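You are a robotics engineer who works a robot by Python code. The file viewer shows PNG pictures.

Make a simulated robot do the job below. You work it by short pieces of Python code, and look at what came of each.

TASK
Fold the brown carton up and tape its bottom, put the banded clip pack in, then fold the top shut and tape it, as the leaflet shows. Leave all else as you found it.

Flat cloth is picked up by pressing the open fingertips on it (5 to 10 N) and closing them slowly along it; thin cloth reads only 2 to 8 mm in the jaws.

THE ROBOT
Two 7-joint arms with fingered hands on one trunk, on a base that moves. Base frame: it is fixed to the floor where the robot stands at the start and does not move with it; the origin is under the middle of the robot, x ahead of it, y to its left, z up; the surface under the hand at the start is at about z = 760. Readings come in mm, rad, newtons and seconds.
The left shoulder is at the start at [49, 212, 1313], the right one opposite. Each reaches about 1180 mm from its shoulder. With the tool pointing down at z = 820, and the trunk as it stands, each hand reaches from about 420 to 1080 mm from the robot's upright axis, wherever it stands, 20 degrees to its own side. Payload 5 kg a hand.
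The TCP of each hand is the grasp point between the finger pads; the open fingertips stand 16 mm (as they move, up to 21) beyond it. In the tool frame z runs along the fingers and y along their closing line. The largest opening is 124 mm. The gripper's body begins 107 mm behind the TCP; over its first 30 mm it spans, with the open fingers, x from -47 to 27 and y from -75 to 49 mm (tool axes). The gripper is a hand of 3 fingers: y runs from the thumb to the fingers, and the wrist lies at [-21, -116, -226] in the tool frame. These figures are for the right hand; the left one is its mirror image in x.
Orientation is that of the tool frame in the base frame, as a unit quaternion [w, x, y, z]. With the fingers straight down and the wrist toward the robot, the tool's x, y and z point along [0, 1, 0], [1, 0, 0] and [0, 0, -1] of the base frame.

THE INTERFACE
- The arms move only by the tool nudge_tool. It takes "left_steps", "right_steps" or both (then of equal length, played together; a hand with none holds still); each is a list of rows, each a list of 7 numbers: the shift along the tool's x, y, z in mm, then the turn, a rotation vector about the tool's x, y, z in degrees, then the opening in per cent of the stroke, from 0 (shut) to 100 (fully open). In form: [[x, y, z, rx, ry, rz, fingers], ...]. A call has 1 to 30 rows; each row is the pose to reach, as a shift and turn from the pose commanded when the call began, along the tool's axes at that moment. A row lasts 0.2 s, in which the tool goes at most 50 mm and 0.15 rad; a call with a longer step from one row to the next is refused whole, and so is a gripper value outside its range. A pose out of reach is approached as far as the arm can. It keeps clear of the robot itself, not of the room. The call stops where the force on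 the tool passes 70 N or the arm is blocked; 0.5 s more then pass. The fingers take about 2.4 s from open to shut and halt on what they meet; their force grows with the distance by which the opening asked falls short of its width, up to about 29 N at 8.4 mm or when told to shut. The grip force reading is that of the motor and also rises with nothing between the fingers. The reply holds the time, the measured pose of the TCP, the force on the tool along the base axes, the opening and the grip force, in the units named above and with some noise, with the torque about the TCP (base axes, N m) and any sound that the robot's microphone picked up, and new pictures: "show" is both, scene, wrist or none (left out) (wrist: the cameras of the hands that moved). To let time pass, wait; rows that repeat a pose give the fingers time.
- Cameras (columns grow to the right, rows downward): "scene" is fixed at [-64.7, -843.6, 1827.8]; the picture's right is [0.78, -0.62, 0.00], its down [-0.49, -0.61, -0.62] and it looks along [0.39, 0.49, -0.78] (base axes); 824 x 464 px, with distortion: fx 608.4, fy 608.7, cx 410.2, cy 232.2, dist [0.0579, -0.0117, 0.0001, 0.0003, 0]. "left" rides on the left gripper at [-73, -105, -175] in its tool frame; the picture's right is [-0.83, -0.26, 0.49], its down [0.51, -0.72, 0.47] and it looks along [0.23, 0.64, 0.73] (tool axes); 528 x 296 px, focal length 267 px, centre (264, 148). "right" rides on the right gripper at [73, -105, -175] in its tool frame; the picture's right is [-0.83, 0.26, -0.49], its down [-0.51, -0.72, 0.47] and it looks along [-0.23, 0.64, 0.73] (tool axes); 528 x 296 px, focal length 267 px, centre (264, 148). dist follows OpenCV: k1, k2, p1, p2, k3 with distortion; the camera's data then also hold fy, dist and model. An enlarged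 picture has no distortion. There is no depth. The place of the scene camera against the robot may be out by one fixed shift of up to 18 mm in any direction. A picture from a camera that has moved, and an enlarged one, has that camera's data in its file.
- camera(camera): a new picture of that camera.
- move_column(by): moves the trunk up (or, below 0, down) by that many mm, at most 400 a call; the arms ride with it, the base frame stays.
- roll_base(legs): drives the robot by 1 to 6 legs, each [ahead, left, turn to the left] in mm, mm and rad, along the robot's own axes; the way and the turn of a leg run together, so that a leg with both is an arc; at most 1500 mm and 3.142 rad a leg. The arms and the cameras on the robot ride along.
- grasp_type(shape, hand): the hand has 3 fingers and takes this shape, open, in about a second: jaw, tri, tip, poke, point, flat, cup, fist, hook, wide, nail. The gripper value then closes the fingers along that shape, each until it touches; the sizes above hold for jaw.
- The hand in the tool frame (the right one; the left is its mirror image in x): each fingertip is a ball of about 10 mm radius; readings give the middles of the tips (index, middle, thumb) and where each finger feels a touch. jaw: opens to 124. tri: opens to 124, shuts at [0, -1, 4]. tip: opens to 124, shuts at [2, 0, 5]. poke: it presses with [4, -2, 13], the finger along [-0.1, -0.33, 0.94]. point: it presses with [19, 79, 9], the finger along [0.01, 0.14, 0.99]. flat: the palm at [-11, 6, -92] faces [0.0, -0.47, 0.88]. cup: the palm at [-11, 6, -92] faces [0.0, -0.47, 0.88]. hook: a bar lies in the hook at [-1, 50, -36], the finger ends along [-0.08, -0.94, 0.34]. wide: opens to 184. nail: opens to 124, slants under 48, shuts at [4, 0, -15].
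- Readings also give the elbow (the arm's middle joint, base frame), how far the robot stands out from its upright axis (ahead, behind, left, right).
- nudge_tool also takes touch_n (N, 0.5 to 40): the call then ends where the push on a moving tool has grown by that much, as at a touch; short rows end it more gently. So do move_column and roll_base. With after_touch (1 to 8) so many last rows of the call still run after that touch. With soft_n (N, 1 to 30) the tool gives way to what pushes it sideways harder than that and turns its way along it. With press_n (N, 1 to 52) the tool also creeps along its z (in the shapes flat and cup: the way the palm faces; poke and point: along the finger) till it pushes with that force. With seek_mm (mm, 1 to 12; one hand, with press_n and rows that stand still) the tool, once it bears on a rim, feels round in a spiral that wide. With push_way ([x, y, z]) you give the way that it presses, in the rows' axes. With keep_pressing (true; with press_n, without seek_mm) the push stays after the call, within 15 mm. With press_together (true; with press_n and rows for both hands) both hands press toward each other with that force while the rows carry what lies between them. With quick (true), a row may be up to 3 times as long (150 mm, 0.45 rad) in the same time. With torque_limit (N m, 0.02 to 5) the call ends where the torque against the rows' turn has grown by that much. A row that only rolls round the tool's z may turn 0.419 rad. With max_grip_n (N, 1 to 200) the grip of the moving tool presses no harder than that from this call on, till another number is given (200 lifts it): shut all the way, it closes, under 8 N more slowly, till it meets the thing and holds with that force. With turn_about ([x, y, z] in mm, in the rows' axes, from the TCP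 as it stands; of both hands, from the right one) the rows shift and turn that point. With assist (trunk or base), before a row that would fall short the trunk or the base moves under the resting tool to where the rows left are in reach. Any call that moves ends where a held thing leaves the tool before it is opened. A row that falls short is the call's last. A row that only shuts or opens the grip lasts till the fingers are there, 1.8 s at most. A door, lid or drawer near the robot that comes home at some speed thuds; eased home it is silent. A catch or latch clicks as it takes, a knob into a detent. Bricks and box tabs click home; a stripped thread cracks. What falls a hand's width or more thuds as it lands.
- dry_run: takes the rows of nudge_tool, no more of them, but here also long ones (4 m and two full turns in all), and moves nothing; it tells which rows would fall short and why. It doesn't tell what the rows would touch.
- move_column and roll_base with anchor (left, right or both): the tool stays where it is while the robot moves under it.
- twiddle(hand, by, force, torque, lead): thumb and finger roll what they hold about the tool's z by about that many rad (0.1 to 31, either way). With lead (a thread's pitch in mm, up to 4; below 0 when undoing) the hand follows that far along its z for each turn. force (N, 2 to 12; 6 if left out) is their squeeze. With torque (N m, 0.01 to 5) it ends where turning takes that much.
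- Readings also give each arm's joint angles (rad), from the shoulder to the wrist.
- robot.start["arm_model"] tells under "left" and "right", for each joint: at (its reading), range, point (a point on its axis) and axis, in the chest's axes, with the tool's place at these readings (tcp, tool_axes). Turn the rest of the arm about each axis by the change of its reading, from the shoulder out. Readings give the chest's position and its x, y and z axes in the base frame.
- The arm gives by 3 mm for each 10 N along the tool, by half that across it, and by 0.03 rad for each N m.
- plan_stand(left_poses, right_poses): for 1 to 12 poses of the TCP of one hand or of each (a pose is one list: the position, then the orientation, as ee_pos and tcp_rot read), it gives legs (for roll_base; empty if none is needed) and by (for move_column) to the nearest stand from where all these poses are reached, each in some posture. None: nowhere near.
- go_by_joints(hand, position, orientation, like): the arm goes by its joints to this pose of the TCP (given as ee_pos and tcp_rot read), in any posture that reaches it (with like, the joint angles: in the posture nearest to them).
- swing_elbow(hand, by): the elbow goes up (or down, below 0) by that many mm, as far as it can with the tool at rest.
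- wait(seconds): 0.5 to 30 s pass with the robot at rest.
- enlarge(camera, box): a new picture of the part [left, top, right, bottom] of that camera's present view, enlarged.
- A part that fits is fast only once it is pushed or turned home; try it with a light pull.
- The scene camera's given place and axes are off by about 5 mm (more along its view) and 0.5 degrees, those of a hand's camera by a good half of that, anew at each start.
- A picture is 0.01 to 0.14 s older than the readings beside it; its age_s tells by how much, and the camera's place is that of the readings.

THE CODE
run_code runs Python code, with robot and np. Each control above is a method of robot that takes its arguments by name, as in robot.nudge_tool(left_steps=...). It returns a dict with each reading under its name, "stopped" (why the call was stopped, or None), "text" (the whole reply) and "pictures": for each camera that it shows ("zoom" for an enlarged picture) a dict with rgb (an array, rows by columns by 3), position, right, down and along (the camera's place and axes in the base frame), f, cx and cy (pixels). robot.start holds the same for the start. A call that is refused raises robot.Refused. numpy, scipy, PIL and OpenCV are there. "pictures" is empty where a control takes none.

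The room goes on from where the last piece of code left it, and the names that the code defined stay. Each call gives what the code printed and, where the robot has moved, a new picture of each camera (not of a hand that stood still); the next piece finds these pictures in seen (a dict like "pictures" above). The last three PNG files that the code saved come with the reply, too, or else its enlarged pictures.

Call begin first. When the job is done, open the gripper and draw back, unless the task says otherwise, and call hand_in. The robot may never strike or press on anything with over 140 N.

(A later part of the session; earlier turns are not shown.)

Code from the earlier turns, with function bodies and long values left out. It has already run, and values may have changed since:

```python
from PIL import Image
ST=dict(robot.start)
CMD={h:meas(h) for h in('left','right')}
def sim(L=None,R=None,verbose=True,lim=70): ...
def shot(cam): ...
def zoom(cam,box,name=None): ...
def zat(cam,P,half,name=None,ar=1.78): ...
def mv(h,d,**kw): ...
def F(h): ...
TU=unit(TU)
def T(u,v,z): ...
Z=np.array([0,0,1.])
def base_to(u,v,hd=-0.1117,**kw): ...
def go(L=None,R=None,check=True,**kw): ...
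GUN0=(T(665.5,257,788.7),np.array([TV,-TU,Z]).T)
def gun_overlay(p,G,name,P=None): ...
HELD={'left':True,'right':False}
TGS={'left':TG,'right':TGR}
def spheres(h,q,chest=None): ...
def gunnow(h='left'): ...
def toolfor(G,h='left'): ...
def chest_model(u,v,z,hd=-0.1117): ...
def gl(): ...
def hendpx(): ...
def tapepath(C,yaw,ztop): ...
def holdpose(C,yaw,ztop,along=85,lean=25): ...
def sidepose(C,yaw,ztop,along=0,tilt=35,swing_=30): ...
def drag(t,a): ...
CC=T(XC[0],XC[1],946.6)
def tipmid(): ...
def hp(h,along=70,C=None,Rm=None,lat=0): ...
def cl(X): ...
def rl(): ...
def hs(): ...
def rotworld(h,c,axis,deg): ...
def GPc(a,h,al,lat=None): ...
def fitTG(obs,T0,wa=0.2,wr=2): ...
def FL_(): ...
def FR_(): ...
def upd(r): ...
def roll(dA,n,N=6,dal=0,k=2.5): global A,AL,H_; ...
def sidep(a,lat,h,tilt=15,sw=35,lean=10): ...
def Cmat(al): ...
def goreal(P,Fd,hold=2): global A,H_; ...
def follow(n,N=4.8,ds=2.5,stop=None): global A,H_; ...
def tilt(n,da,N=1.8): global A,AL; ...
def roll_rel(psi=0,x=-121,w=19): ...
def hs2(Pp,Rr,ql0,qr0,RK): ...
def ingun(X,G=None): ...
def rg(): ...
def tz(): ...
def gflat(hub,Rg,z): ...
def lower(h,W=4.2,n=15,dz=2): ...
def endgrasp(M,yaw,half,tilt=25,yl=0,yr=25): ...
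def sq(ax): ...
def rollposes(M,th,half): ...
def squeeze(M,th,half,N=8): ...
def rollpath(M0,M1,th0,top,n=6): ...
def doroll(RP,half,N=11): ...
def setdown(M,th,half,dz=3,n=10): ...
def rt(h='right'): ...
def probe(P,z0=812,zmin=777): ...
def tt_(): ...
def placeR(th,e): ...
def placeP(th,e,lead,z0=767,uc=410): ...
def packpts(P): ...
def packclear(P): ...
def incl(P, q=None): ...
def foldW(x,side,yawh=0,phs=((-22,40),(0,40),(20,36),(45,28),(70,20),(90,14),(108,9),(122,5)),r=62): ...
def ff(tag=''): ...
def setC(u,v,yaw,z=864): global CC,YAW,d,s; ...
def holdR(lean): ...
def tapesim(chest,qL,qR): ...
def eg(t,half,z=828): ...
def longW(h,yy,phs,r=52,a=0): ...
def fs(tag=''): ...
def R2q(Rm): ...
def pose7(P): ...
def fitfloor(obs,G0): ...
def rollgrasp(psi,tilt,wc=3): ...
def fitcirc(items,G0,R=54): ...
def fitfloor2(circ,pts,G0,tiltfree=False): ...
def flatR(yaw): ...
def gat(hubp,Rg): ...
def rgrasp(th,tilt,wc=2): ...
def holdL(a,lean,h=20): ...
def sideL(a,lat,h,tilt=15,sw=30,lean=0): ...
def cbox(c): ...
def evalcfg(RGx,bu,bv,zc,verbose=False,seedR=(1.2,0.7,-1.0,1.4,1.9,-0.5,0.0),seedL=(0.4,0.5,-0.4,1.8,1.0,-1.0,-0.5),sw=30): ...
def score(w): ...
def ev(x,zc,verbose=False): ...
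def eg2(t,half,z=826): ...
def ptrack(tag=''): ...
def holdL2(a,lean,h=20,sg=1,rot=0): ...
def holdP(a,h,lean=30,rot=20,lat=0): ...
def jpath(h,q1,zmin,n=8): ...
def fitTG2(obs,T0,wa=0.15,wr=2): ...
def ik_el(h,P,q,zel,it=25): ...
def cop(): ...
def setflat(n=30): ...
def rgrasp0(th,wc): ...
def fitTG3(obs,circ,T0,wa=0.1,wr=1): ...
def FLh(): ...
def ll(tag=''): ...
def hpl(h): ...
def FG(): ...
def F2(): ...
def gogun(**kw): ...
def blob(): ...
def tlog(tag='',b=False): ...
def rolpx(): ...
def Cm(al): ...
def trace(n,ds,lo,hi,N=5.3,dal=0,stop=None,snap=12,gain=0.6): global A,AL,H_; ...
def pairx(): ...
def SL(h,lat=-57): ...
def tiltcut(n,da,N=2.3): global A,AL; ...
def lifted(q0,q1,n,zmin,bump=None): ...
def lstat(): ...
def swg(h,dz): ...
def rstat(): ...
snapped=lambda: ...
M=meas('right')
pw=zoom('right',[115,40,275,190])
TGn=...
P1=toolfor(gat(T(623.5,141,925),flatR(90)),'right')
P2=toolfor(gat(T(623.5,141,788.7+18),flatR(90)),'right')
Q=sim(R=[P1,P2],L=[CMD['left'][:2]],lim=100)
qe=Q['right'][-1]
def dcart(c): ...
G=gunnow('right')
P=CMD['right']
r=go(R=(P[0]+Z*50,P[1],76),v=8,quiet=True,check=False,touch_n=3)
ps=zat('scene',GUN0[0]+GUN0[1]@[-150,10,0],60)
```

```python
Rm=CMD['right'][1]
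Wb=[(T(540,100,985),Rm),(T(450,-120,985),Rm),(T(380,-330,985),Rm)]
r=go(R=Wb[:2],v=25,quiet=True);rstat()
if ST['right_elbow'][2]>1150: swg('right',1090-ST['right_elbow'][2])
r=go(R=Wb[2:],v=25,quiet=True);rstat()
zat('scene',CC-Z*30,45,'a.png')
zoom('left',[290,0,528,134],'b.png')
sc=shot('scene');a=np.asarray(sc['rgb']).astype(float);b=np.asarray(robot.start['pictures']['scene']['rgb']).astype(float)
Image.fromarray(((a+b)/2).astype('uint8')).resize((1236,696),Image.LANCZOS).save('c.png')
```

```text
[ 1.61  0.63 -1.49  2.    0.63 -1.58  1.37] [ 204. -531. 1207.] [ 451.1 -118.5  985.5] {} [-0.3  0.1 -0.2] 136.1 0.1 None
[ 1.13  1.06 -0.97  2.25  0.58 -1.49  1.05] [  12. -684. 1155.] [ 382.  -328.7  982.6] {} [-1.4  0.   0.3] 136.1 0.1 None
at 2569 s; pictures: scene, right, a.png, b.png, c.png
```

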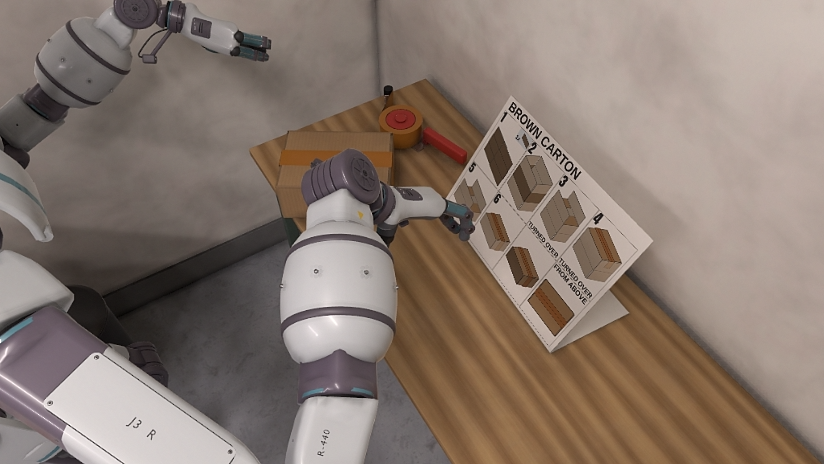

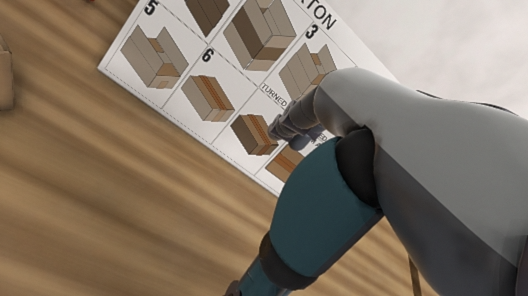

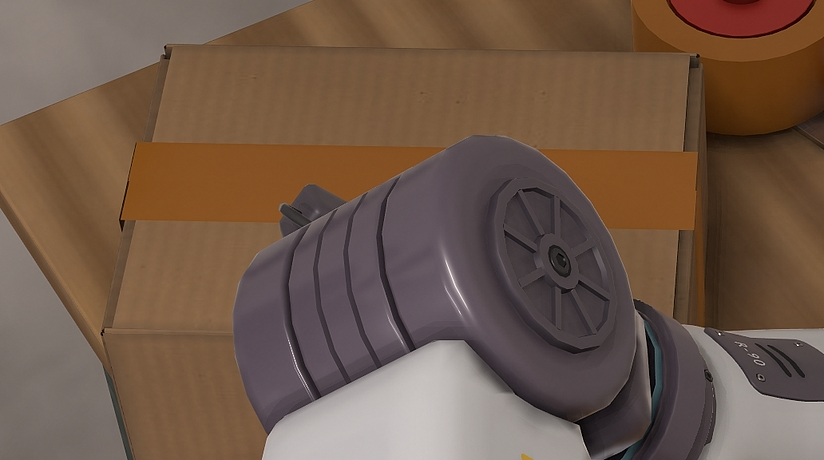

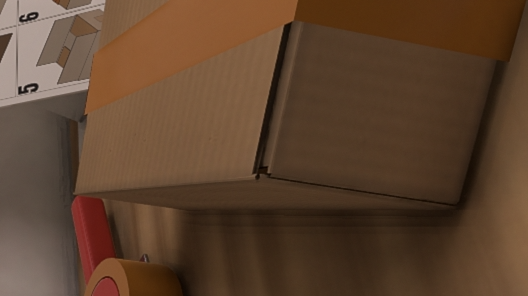

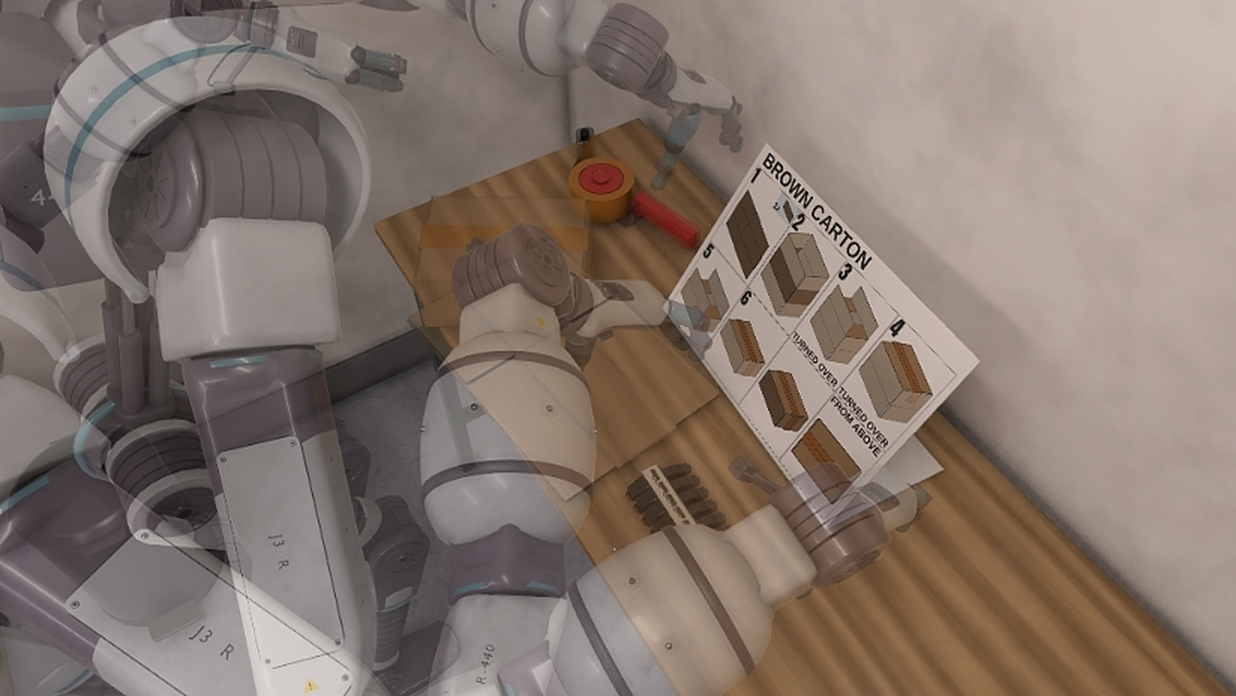

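```python
r=base_to(-295,-130);print(r.get('heard'))
go(L=(CMD['left'][0],CMD['left'][1],100),R=(T(300,-470,990),CMD['right'][1],100),v=15,hold=4,quiet=True);lstat();rstat()
upd(robot.wait(seconds=5));print(ST.get('heard'),ST['left_width'],ST['right_width'])
zat('scene',CC-Z*30+TU*60,60,'a.png')
zoom('left',[290,0,528,200],'b.png')
sc=shot('scene');a=np.asarray(sc['rgb']).astype(float);b=np.asarray(robot.start['pictures']['scene']['rgb']).astype(float)
c=np.hstack([b[260:464,0:200],a[260:464,0:200]]);Image.fromarray(np.clip(c*1.6,0,255).astype('uint8')).resize((1200,612),Image.LANCZOS).save('c.png')
```

```text
base [-294. -129.    0.] [-306.4, -95.2, -0.109] None [-280.3, -101.5, 1326.3]
None
[ 0.17  0.53  0.38  2.2   1.16 -1.03 -1.35] [-281.  334.  916.] {'carton': 120} [ 0.  -0.1  0.2]
[ 1.06  1.26 -0.91  2.27  0.66 -1.32  1.01] [-117. -790. 1206.] [ 300.5 -469.5  989.8] {} [-0.1 -0.3  0.1] 184.0 0.0 None
None 116.8 184.0
at 2579 s; pictures: scene, right, left, a.png, b.png, c.png
```

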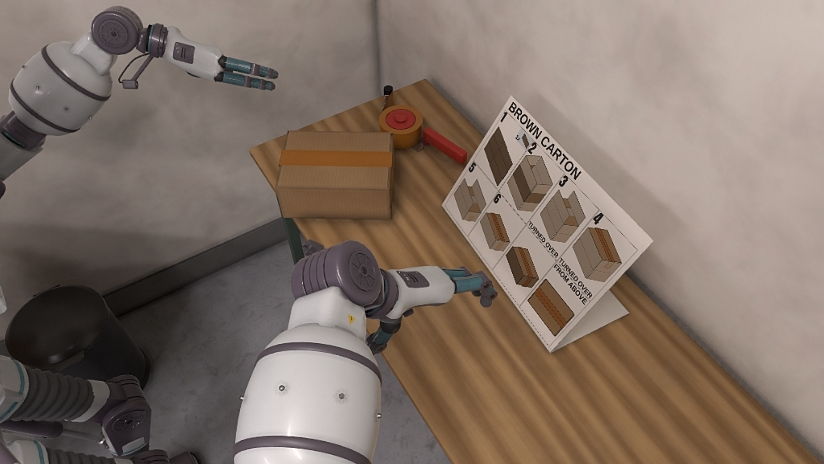

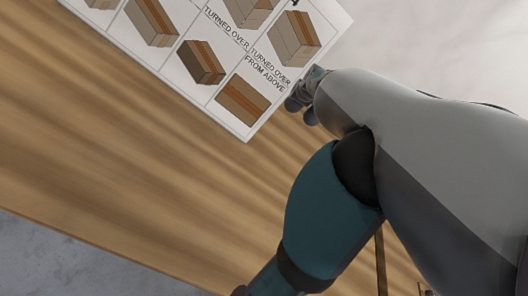

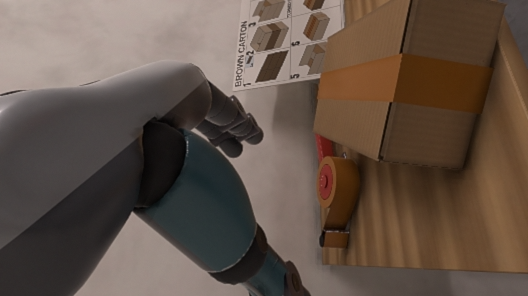

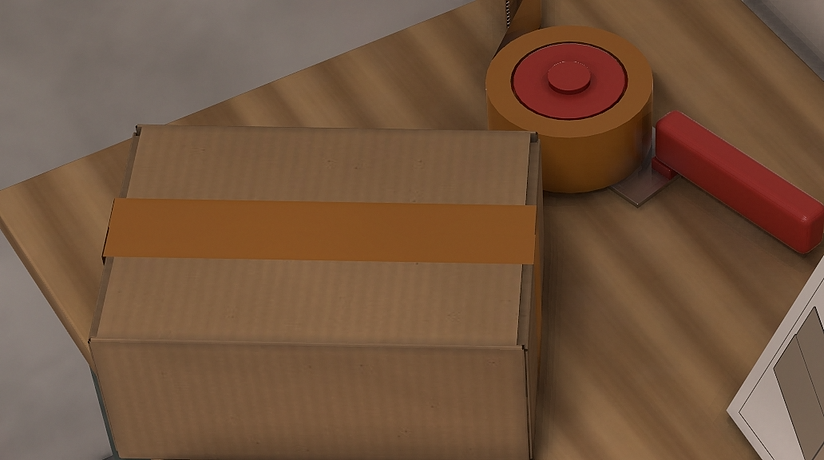

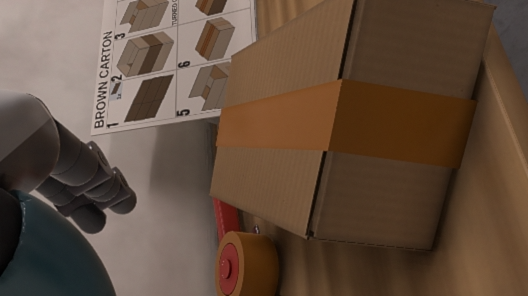

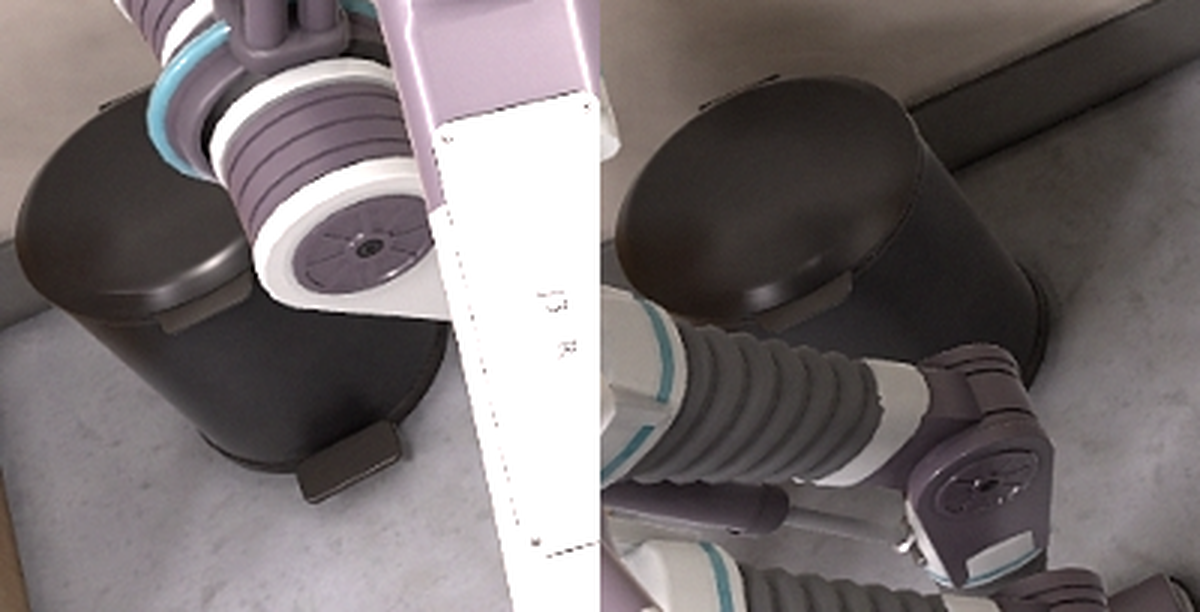

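Request:
hand_in()

```text
Handed in.
```

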